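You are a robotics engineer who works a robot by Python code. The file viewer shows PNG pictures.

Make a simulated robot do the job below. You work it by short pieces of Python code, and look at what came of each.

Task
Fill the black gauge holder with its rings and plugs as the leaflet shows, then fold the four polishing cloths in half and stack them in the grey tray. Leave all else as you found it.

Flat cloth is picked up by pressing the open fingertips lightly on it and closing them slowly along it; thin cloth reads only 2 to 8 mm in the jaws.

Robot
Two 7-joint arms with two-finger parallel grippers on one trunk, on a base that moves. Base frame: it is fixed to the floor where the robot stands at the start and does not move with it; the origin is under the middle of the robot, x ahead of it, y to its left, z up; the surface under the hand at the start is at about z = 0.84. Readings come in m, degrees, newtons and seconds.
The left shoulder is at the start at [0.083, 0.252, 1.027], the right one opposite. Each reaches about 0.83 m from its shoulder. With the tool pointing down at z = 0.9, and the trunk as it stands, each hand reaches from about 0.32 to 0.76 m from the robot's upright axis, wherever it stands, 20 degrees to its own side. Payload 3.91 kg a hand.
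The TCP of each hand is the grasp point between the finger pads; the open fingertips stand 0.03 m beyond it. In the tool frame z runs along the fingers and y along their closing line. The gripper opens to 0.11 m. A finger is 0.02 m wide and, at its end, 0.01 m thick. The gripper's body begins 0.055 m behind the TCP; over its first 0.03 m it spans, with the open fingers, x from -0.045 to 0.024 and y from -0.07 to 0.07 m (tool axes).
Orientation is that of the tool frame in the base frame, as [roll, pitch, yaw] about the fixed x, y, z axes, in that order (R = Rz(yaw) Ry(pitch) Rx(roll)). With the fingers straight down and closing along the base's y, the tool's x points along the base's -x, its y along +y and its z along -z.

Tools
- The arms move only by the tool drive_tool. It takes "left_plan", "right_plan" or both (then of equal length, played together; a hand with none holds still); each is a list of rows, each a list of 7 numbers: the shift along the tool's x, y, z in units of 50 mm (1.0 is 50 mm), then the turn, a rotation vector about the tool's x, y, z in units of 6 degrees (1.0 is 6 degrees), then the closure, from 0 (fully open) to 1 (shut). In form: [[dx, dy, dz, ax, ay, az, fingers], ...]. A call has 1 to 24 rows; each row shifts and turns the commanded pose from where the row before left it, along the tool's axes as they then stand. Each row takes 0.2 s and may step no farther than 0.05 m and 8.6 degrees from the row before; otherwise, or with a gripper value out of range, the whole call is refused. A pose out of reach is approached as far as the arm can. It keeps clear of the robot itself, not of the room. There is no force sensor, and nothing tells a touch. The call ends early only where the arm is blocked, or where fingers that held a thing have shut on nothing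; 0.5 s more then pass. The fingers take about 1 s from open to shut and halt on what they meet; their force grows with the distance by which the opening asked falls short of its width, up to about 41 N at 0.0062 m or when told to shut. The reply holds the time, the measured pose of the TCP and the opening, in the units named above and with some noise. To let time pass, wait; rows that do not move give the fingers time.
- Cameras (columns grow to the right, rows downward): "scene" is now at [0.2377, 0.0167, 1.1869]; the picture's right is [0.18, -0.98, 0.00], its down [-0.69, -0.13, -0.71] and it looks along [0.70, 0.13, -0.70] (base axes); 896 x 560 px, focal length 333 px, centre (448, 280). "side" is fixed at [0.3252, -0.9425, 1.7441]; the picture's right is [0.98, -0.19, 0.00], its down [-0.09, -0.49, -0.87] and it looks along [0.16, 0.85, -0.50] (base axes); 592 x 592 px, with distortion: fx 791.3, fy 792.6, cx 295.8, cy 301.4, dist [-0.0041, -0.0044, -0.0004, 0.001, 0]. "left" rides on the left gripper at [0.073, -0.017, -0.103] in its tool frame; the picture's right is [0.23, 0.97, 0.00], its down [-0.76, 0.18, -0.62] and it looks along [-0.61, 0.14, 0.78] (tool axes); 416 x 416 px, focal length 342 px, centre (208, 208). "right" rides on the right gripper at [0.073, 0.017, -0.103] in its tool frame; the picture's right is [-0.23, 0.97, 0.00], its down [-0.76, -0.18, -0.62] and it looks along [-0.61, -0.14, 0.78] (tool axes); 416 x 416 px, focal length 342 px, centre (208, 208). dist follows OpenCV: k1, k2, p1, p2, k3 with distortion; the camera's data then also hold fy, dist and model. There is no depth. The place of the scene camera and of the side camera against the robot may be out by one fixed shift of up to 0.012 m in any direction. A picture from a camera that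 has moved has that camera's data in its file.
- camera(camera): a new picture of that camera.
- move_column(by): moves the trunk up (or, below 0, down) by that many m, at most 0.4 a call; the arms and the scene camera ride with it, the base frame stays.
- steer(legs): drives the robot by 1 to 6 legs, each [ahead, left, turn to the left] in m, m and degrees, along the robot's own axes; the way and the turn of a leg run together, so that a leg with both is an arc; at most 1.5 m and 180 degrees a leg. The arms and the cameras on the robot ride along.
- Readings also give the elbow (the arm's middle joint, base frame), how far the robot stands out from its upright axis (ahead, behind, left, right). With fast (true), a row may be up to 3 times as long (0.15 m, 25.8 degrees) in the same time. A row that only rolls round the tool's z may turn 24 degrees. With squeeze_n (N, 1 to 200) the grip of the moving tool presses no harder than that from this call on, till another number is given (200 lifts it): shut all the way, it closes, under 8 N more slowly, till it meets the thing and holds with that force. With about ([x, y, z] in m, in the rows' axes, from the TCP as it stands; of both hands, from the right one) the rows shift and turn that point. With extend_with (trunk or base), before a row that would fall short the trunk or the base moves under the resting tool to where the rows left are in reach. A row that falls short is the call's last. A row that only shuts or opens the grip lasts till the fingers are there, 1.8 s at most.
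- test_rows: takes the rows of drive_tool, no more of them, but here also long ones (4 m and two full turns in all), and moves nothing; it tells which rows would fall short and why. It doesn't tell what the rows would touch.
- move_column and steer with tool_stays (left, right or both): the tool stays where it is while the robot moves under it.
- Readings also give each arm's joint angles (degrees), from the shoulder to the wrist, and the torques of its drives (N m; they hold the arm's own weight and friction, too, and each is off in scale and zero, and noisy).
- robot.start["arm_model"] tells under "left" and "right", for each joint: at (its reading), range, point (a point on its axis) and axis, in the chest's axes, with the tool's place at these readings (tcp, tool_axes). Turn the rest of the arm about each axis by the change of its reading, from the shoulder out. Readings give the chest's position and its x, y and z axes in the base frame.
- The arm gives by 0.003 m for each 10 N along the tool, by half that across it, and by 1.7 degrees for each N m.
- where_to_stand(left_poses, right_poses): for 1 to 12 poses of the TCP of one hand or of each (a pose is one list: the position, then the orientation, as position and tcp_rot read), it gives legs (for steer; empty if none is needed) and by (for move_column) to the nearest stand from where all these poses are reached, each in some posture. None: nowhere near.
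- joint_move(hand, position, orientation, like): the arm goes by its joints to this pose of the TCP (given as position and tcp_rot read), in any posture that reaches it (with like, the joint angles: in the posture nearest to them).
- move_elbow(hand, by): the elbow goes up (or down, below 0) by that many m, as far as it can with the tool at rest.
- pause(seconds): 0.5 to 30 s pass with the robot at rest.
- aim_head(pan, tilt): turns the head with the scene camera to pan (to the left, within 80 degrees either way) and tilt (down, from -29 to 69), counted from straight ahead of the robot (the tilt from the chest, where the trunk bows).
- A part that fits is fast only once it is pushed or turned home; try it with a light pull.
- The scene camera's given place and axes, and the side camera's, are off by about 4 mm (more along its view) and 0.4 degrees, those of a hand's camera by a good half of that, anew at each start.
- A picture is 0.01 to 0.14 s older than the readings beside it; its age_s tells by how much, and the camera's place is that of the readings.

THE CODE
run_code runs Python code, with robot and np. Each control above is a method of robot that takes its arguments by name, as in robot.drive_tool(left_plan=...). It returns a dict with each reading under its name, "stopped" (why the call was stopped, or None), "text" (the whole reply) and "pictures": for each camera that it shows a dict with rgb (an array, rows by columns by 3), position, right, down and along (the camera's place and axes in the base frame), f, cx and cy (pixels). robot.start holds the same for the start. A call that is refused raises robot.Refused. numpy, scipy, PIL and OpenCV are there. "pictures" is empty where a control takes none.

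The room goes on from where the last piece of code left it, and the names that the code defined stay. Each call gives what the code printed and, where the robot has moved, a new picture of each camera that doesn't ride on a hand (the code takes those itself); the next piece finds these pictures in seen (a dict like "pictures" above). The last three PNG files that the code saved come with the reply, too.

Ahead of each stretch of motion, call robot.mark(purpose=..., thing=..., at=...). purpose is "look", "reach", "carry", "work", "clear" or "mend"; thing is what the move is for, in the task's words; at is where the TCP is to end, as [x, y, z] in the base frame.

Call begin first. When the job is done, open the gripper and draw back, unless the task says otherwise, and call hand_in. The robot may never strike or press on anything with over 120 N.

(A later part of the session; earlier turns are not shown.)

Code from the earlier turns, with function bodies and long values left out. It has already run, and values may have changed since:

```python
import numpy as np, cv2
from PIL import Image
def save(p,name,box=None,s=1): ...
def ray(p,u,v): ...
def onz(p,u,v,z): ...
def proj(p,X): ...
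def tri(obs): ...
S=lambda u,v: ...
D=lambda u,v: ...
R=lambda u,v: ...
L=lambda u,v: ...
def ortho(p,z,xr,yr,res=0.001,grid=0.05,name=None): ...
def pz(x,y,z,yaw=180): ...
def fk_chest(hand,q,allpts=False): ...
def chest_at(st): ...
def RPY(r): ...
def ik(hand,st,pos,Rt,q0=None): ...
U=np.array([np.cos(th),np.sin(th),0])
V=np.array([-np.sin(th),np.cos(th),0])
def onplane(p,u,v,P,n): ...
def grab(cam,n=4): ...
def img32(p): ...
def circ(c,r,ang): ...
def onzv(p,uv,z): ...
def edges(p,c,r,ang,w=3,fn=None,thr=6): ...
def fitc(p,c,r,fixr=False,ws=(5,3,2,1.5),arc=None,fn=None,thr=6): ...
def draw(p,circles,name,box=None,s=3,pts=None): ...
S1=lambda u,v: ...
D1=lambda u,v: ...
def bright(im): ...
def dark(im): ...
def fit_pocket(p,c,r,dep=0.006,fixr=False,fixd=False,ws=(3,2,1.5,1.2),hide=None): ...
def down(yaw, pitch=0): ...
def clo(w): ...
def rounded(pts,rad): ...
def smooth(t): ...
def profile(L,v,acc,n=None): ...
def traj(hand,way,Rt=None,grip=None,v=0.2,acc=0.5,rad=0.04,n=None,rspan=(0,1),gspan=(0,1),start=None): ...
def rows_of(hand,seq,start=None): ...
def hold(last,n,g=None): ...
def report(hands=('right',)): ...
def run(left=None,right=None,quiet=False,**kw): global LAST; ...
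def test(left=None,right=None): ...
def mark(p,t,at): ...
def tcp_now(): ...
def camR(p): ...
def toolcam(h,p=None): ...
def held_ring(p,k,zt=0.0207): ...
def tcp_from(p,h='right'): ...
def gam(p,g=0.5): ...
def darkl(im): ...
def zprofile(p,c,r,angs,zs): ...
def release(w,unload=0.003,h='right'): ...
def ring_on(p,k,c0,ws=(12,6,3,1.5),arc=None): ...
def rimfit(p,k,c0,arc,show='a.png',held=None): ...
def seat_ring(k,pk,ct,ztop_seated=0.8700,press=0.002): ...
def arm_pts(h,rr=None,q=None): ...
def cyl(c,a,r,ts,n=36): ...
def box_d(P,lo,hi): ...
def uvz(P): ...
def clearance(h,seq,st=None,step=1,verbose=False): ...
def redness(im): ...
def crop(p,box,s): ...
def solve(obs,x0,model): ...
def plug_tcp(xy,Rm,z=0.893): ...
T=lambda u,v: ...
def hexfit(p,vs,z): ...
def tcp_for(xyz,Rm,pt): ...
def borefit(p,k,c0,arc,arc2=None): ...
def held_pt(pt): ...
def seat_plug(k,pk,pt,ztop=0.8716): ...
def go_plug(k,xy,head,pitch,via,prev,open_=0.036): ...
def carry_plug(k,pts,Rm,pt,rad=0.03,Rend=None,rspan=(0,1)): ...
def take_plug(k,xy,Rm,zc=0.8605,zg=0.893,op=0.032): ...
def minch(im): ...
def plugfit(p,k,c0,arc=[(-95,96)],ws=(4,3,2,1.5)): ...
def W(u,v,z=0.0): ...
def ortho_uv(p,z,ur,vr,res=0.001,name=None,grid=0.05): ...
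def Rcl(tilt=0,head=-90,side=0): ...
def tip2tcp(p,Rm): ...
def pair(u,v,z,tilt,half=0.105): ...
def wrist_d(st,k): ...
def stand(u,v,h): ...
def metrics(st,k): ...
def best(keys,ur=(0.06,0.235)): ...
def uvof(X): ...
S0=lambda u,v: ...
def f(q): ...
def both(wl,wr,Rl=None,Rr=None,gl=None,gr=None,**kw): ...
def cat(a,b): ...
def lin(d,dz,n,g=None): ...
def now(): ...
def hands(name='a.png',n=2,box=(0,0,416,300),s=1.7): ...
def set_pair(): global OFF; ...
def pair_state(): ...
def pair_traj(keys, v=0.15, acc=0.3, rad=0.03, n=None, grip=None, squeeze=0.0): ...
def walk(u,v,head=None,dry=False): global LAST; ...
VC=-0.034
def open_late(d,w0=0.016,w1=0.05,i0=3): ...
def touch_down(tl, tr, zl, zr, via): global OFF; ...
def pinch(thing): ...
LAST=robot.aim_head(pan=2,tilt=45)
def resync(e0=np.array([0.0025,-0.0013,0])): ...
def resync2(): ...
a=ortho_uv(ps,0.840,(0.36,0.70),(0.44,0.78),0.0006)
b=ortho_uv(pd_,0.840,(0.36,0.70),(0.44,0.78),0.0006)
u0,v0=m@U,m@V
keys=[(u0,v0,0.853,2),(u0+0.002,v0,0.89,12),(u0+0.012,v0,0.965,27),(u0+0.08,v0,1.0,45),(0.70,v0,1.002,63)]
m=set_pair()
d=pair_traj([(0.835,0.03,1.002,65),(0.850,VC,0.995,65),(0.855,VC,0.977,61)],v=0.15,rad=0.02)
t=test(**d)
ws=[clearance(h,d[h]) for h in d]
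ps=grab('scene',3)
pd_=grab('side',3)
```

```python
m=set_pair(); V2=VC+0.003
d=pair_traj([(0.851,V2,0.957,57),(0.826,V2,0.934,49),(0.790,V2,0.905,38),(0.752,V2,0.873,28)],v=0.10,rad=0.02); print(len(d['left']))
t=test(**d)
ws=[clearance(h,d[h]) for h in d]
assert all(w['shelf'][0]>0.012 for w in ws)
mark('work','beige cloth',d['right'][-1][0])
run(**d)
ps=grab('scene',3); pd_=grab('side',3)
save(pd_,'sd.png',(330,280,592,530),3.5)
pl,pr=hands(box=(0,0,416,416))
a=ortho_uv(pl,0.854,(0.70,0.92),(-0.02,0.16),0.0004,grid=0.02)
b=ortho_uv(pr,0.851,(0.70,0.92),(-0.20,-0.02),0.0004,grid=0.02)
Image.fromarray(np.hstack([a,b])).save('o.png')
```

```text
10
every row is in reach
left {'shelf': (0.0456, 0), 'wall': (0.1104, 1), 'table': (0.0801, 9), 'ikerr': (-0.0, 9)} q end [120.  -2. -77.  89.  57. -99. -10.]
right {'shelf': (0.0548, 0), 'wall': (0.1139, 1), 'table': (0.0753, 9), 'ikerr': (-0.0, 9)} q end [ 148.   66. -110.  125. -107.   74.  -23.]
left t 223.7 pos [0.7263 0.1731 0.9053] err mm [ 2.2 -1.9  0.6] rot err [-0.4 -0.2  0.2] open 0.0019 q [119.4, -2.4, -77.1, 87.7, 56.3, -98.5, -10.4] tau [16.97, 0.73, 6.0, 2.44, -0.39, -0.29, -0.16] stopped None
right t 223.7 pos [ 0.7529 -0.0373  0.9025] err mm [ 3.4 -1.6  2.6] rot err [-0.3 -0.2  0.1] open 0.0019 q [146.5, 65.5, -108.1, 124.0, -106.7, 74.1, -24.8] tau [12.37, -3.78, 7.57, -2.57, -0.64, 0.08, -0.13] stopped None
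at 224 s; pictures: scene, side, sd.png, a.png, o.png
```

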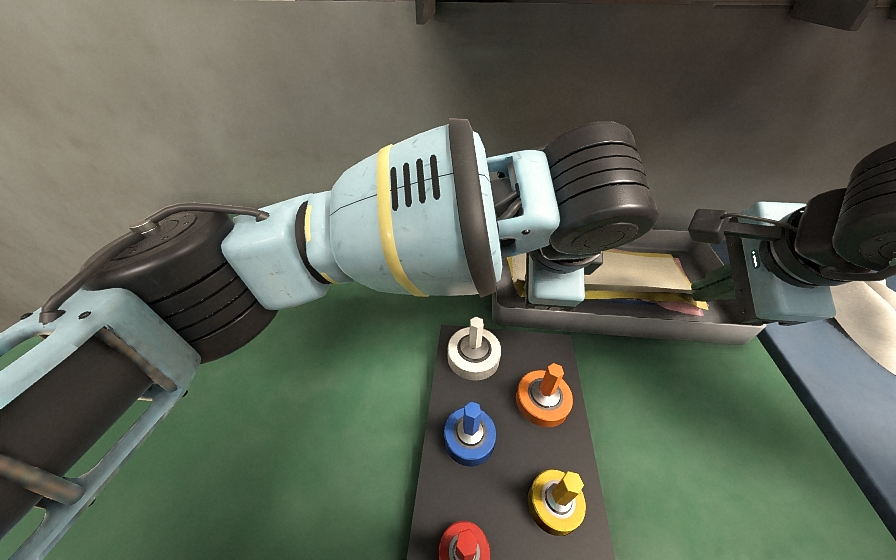

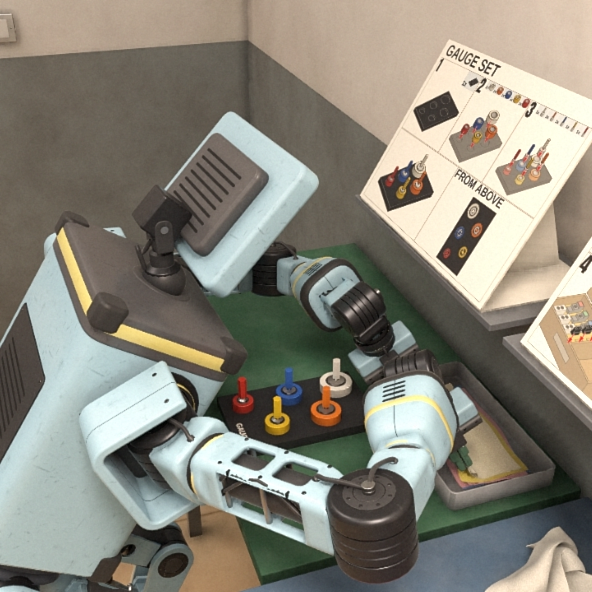

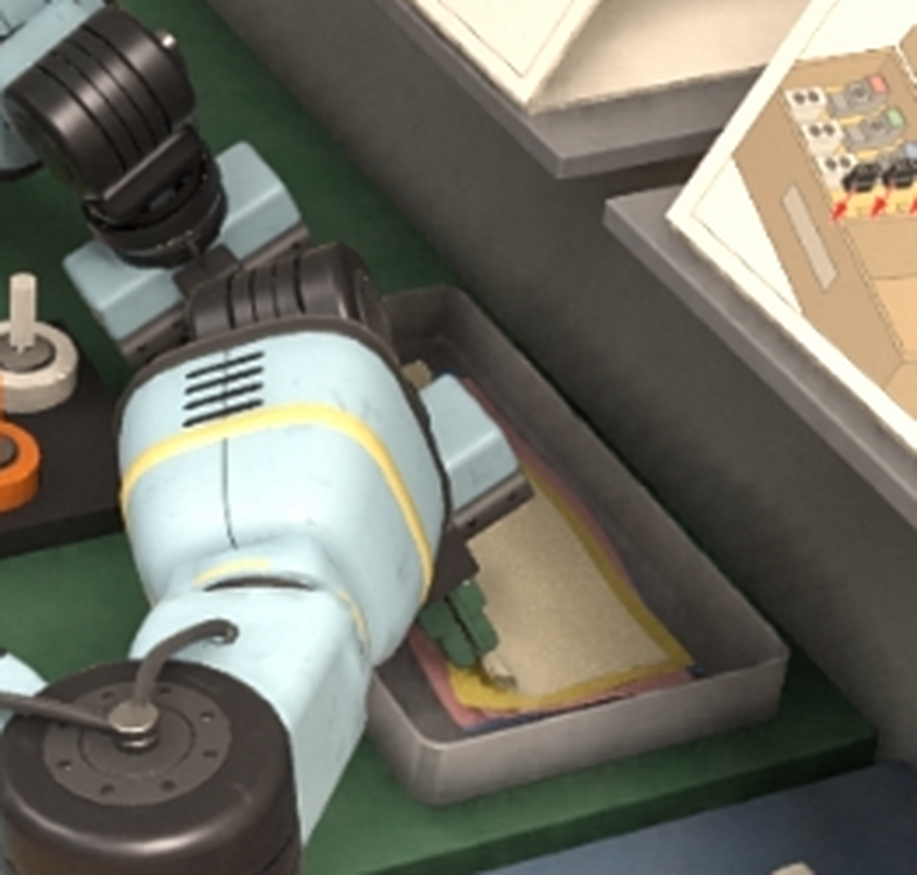

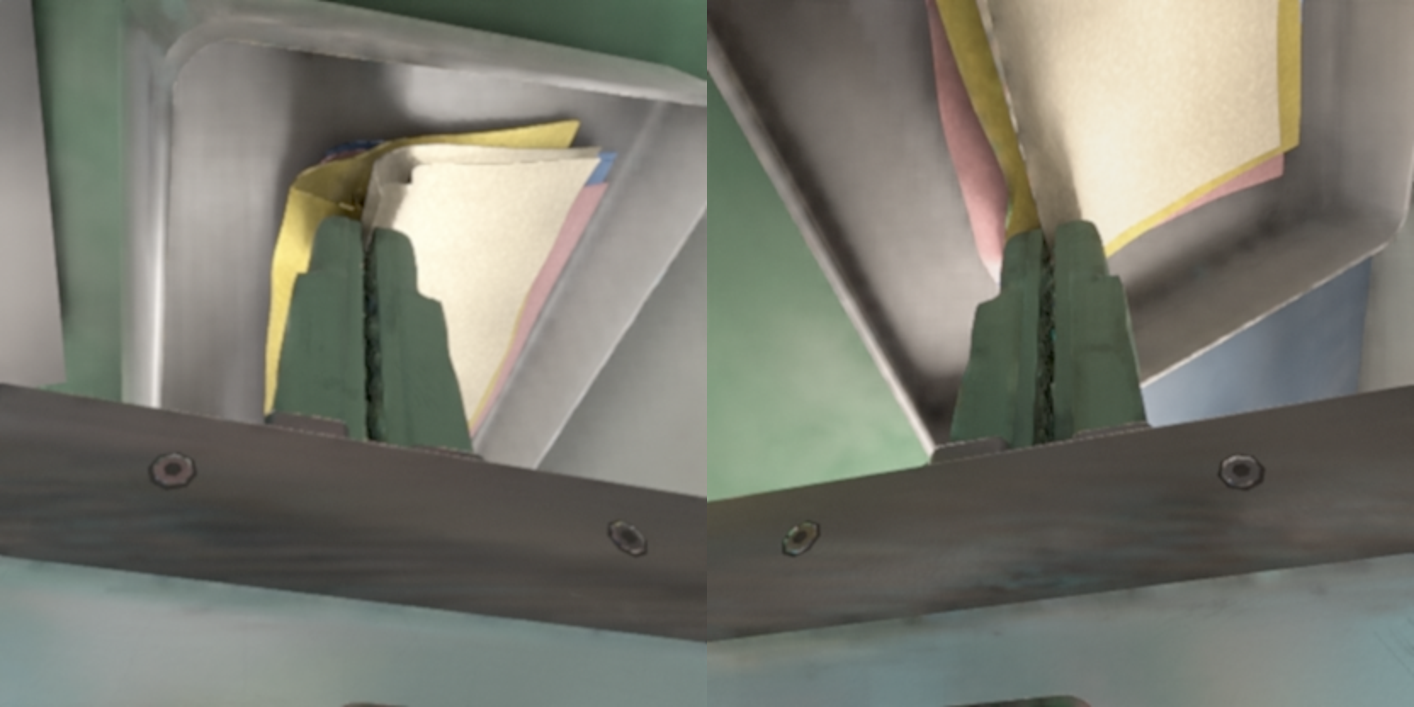

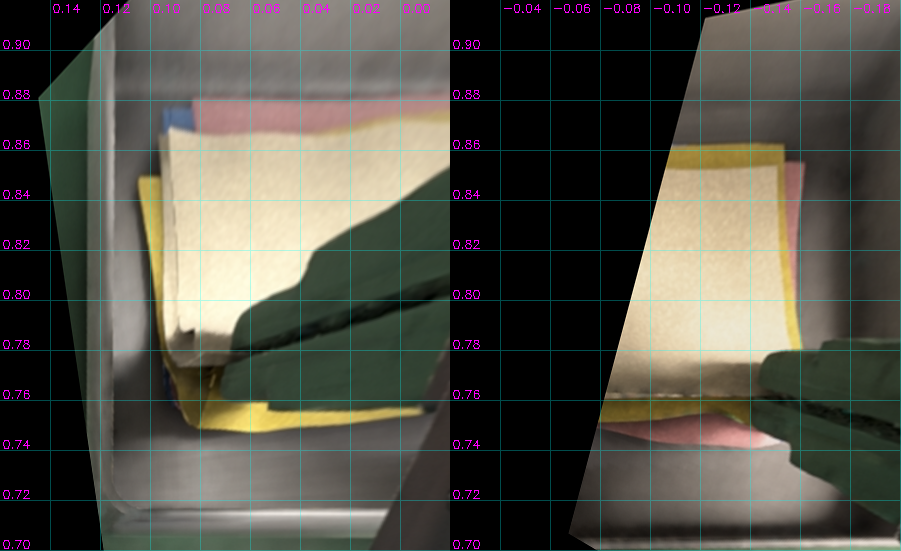

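```python
d0=lin(now(),0,2,clo(0.016))
Rm=Rcl(28)
wl=[tip2tcp(W(0.738,0.075,0.96),Rm),tip2tcp(W(0.62,0.33,0.99),Rm)]
wr=[tip2tcp(W(0.735,-0.137,0.955),Rm),tip2tcp(W(0.60,-0.21,0.99),Rm)]
d=both(wl,wr,v=0.18,acc=0.35,rad=0.025)
for h in d:
    n=len(d[h])
    for i,s_ in enumerate(d[h]): s_[2]=clo(0.016 if i<4 else min(0.11,0.016+(i-3)*0.094/(n-4)))
dd=cat(d0,d); t=test(**dd)
ws=[clearance(h,dd[h]) for h in dd]
for h in d: print(h,[(uvof(s_[0]).round(3).tolist(),round(s_[0][2],3),round(0.11*(1-s_[2]),3)) for s_ in d[h]])
assert all(w['shelf'][0]>0.012 for w in ws) and 'every row' in t
mark('clear','beige cloth',dd['right'][-1][0])
run(**dd)
ps=grab('scene',4); pd_=grab('side',4)
save(pd_,'sd.png',(200,300,592,530),3)
save(ps,'s.png',(400,200,800,560),2.8)
a=ortho_uv(ps,0.852,(0.68,0.92),(-0.22,0.16),0.0004,grid=0.02,name='o2.png')
```

```text
every row is in reach
left {'shelf': (0.0364, 5), 'wall': (0.1502, 0), 'table': (0.0801, 0), 'ikerr': (-0.0, 14)} q end [ 126.   41.  -56.  135.   87. -113.   -7.]
right {'shelf': (0.0461, 7), 'wall': (0.1537, 0), 'table': (0.0753, 0), 'ikerr': (-0.0, 14)} q end [168.  90. -93. 142. -81.  99. -34.]
left [([0.74, 0.075], np.float64(0.911), 0.016), ([0.736, 0.075], np.float64(0.93), 0.016), ([0.729, 0.075], np.float64(0.961), 0.016), ([0.717, 0.09], np.float64(0.988), 0.016), ([0.702, 0.121], np.float64(0.992), 0.026), ([0.688, 0.152], np.float64(0.996), 0.037), ([0.673, 0.184], np.float64(1.0), 0.047), ([0.659, 0.215], np.float64(1.003), 0.058), ([0.644, 0.246], np.float64(1.007), 0.068), ([0.63, 0.278], np.float64(1.011), 0.079), ([0.617, 0.306], np.float64(1.014), 0.089), ([0.608, 0.324], np.float64(1.016), 0.1), ([0.606, 0.33], np.float64(1.017), 0.11)]
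right [([0.737, -0.137], np.float64(0.903), 0.016), ([0.735, -0.137], np.float64(0.913), 0.016), ([0.731, -0.137], np.float64(0.93), 0.016), ([0.727, -0.137], np.float64(0.954), 0.016), ([0.717, -0.14], np.float64(0.976), 0.026), ([0.698, -0.149], np.float64(0.988), 0.037), ([0.676, -0.161], np.float64(0.994), 0.047), ([0.654, -0.173], np.float64(0.999), 0.058), ([0.633, -0.185], np.float64(1.005), 0.068), ([0.612, -0.196], np.float64(1.01), 0.079), ([0.597, -0.204], np.float64(1.014), 0.089), ([0.589, -0.208], np.float64(1.016), 0.1), ([0.586, -0.21], np.float64(1.017), 0.11)]
left t 227.7 pos [0.5571 0.4076 1.0161] err mm [ 1.8 -1.5 -0.8] rot err [-0.4  0.  -0.1] open 0.1094 q [139.9, 46.2, -72.5, 134.3, 90.3, -99.7, -6.8] tau [12.4, -0.92, 4.4, -1.09, -0.26, -0.09, -0.08] stopped None
right t 227.7 pos [ 0.612  -0.13    1.0188] err mm [ 3.2 -1.4  1.9] rot err [-0.4 -0.1  0.2] open 0.11 q [155.7, 89.5, -81.9, 140.9, -82.3, 99.0, -34.8] tau [5.48, -6.94, 5.41, -3.58, -0.57, -0.28, -0.26] stopped None
at 228 s; pictures: scene, side, sd.png, s.png, o2.png
```

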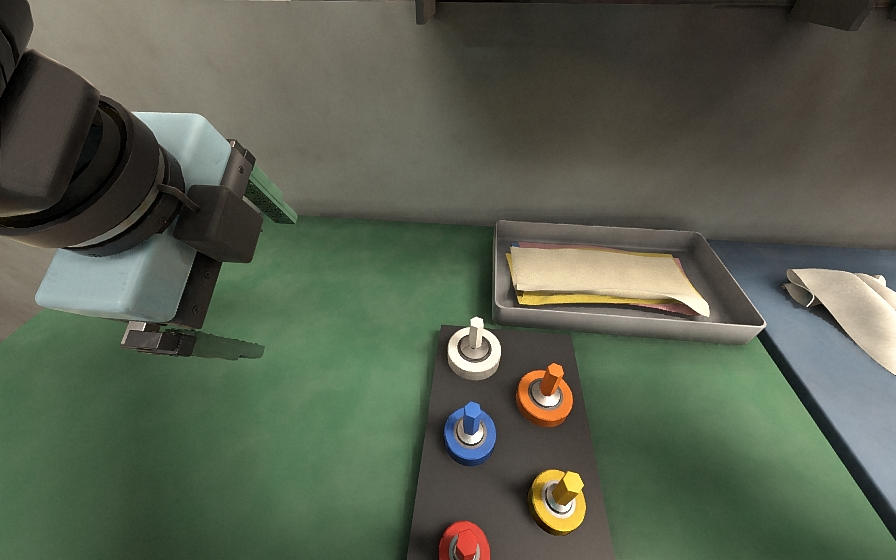

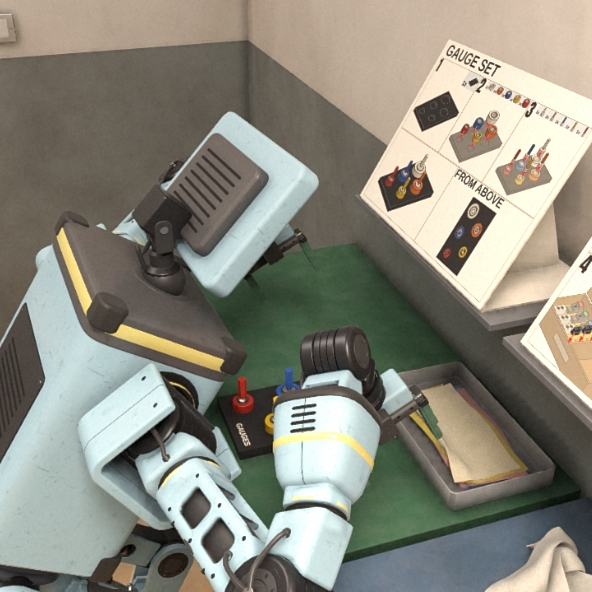

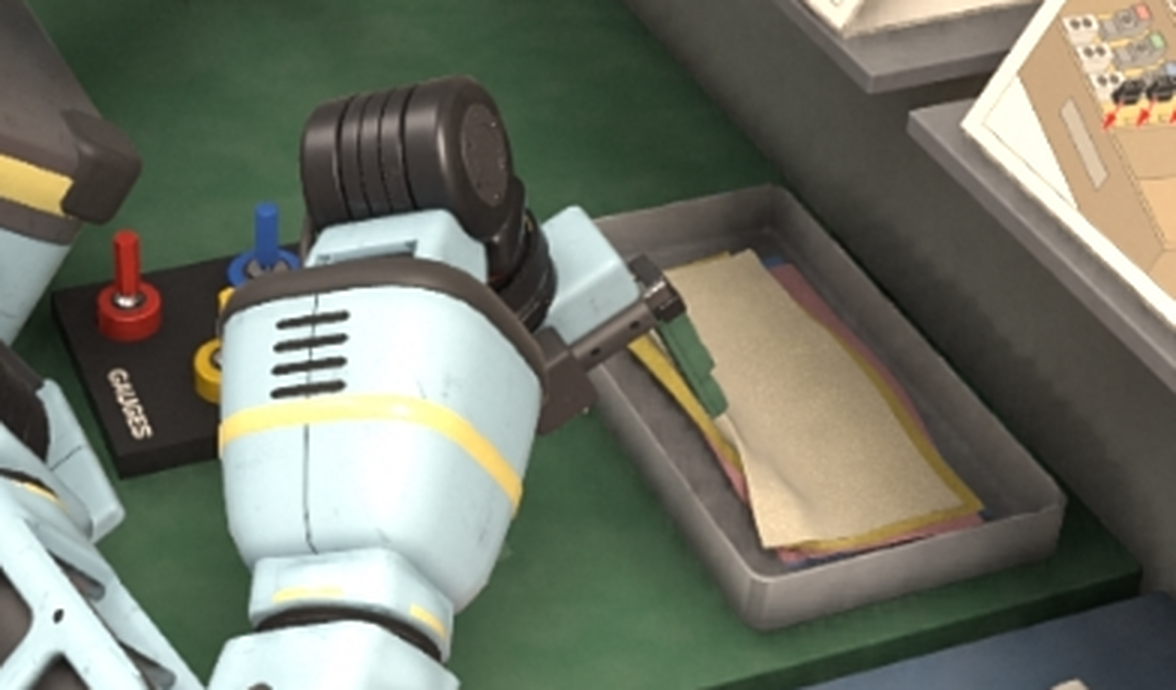

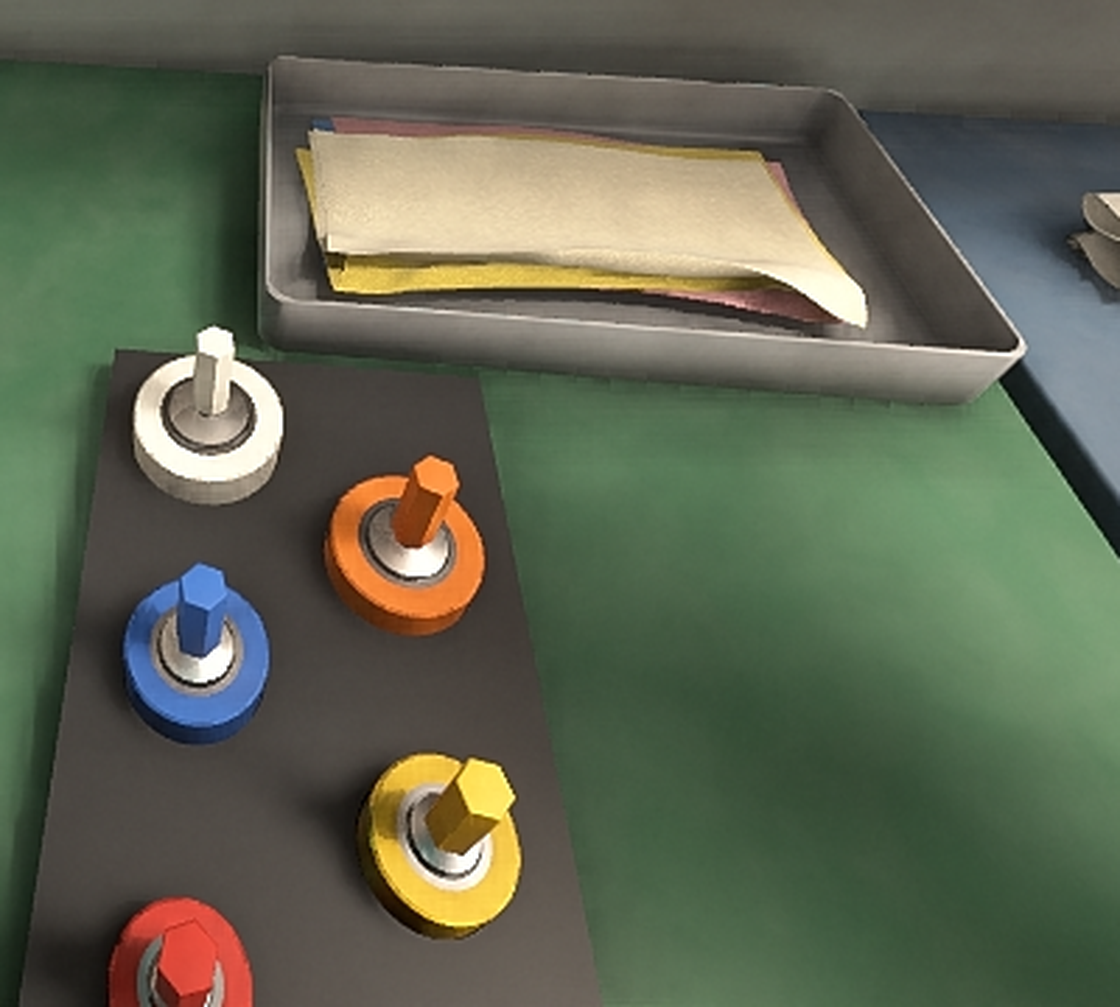

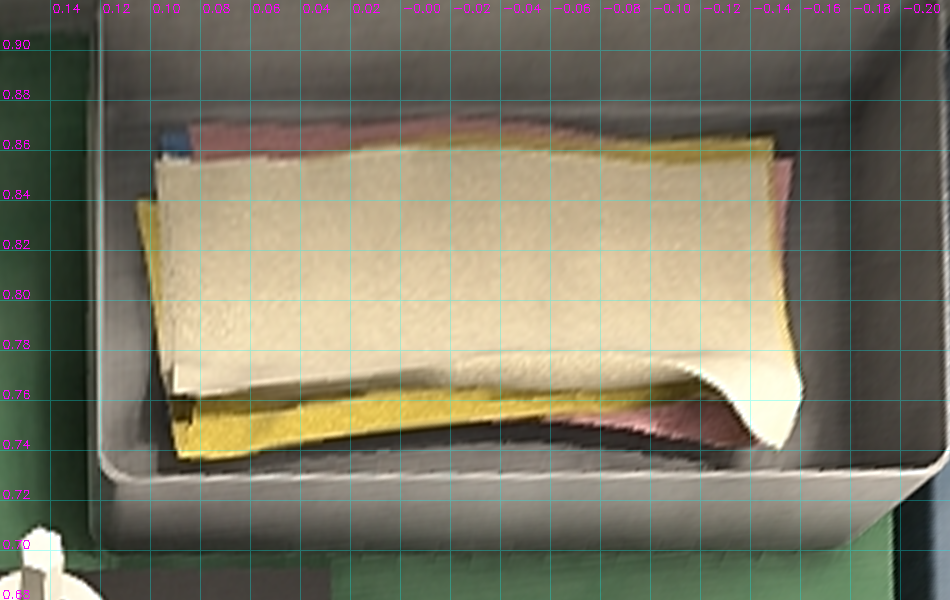

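```python
s0=robot.start['pictures']['side']['rgb']
df=np.abs(cv2.GaussianBlur(s0,(0,0),1.2).astype(int)-cv2.GaussianBlur(pd_['rgb'],(0,0),1.2).astype(int)).max(2)
Image.fromarray(np.hstack([s0,pd_['rgb'],np.dstack([np.clip(df*4,0,255).astype(np.uint8)]*3)])).save('cmp.png')
im=ps['rgb'].copy()
P=np.array([W(u,v,0.917) for u,v in ((0.646,0.143),(0.599,0.069),(0.554,0.143),(0.507,0.069),(0.466,0.143))])
big=cv2.resize(im[280:560,400:640],None,fx=3,fy=3,interpolation=cv2.INTER_CUBIC)
for x,y in proj(ps,P): cv2.drawMarker(big,(int((x-400)*3),int((y-280)*3)),(0,255,0),0,14,1)
lf=cv2.resize(pd_['rgb'][30:320,355:592],None,fx=840/290,fy=840/290,interpolation=cv2.INTER_CUBIC)
Image.fromarray(np.hstack([big,lf[:840]])).save('pl.png')
pl,pr=hands(box=(0,0,416,416))
```

```text
at 228 s; pictures: cmp.png, pl.png, a.png
```

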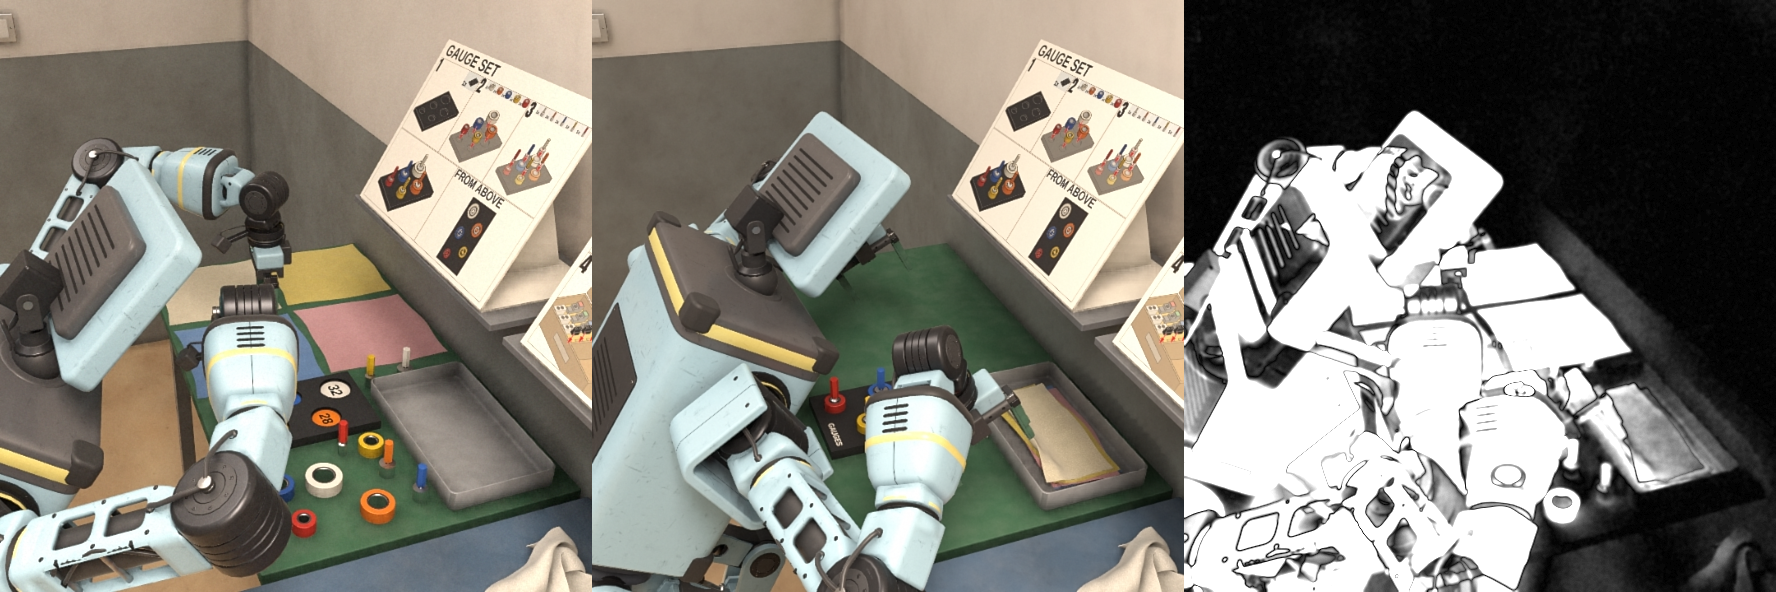

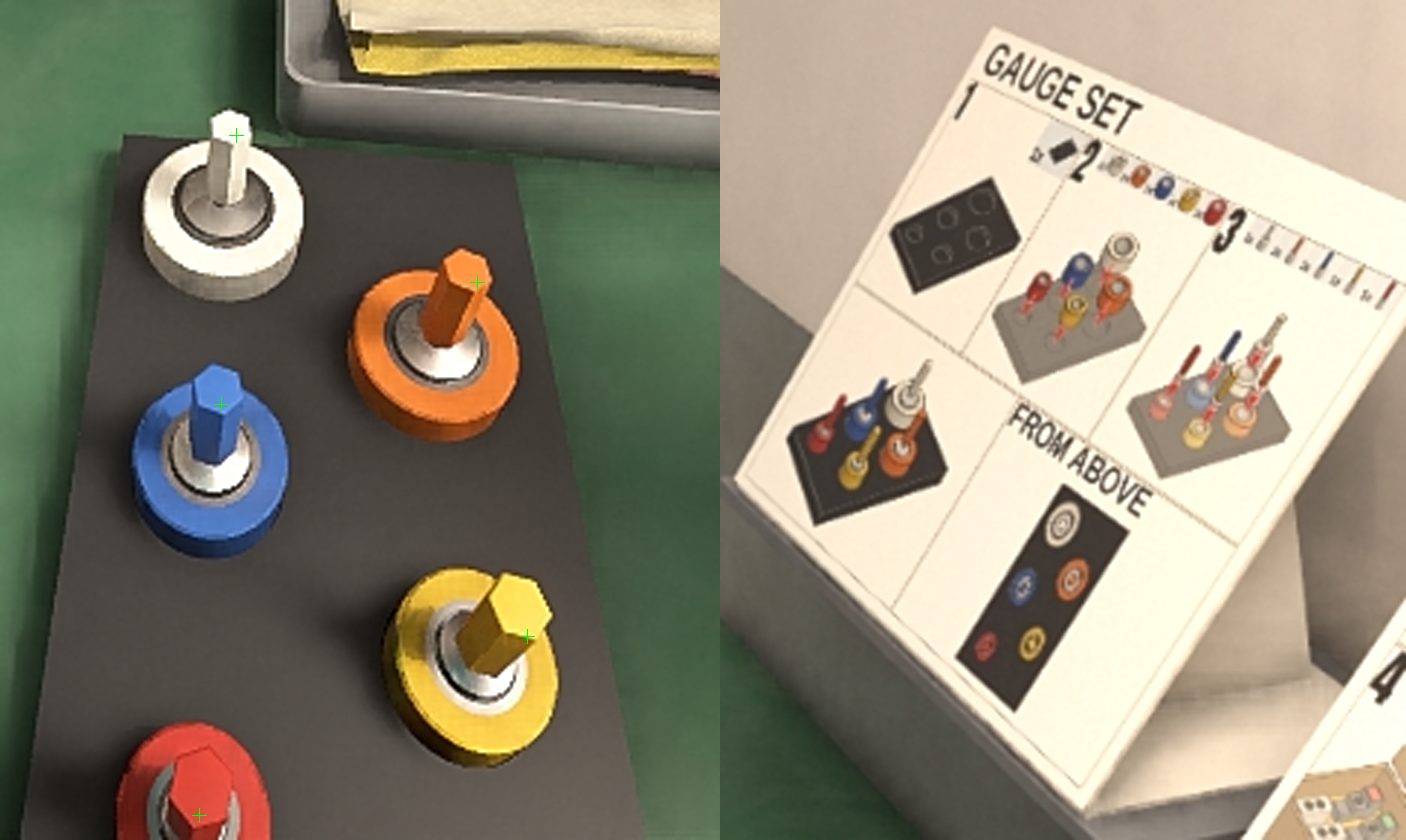

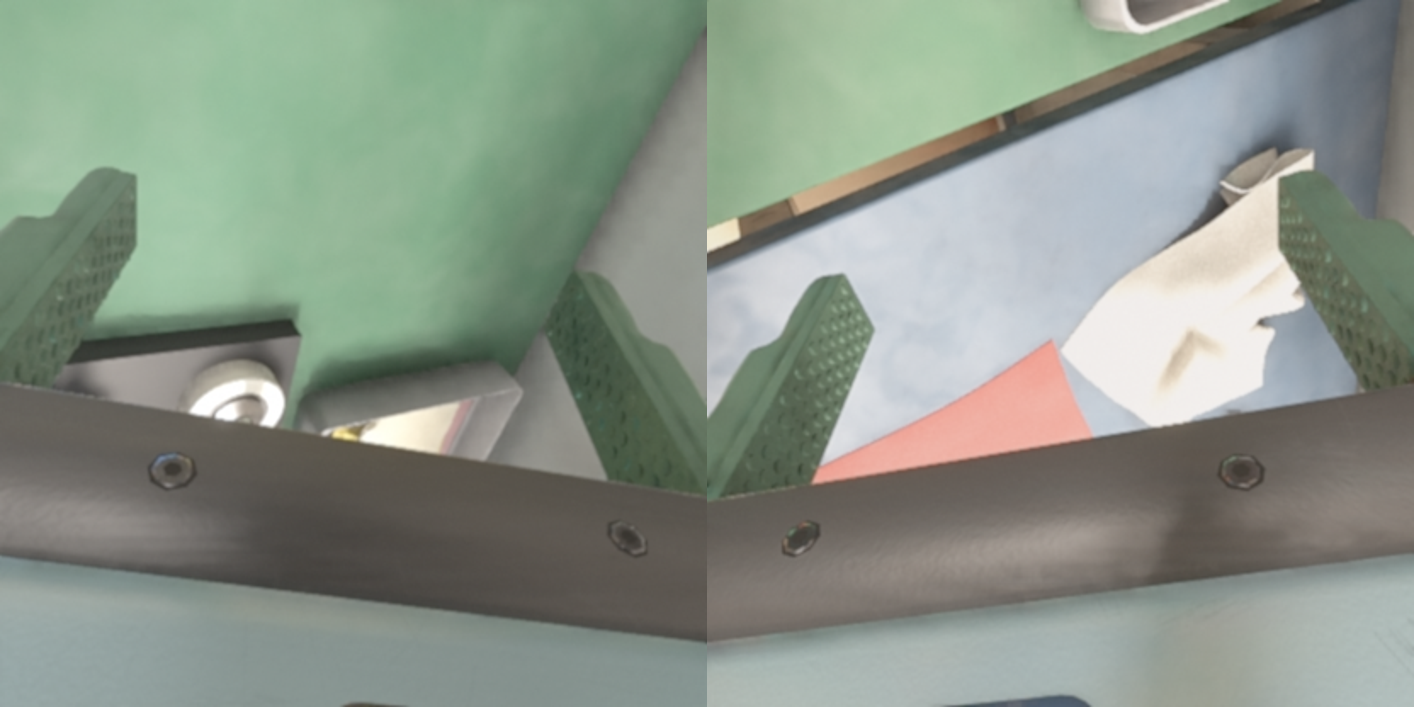

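Request:
hand_in()

```text
Handed in.
```

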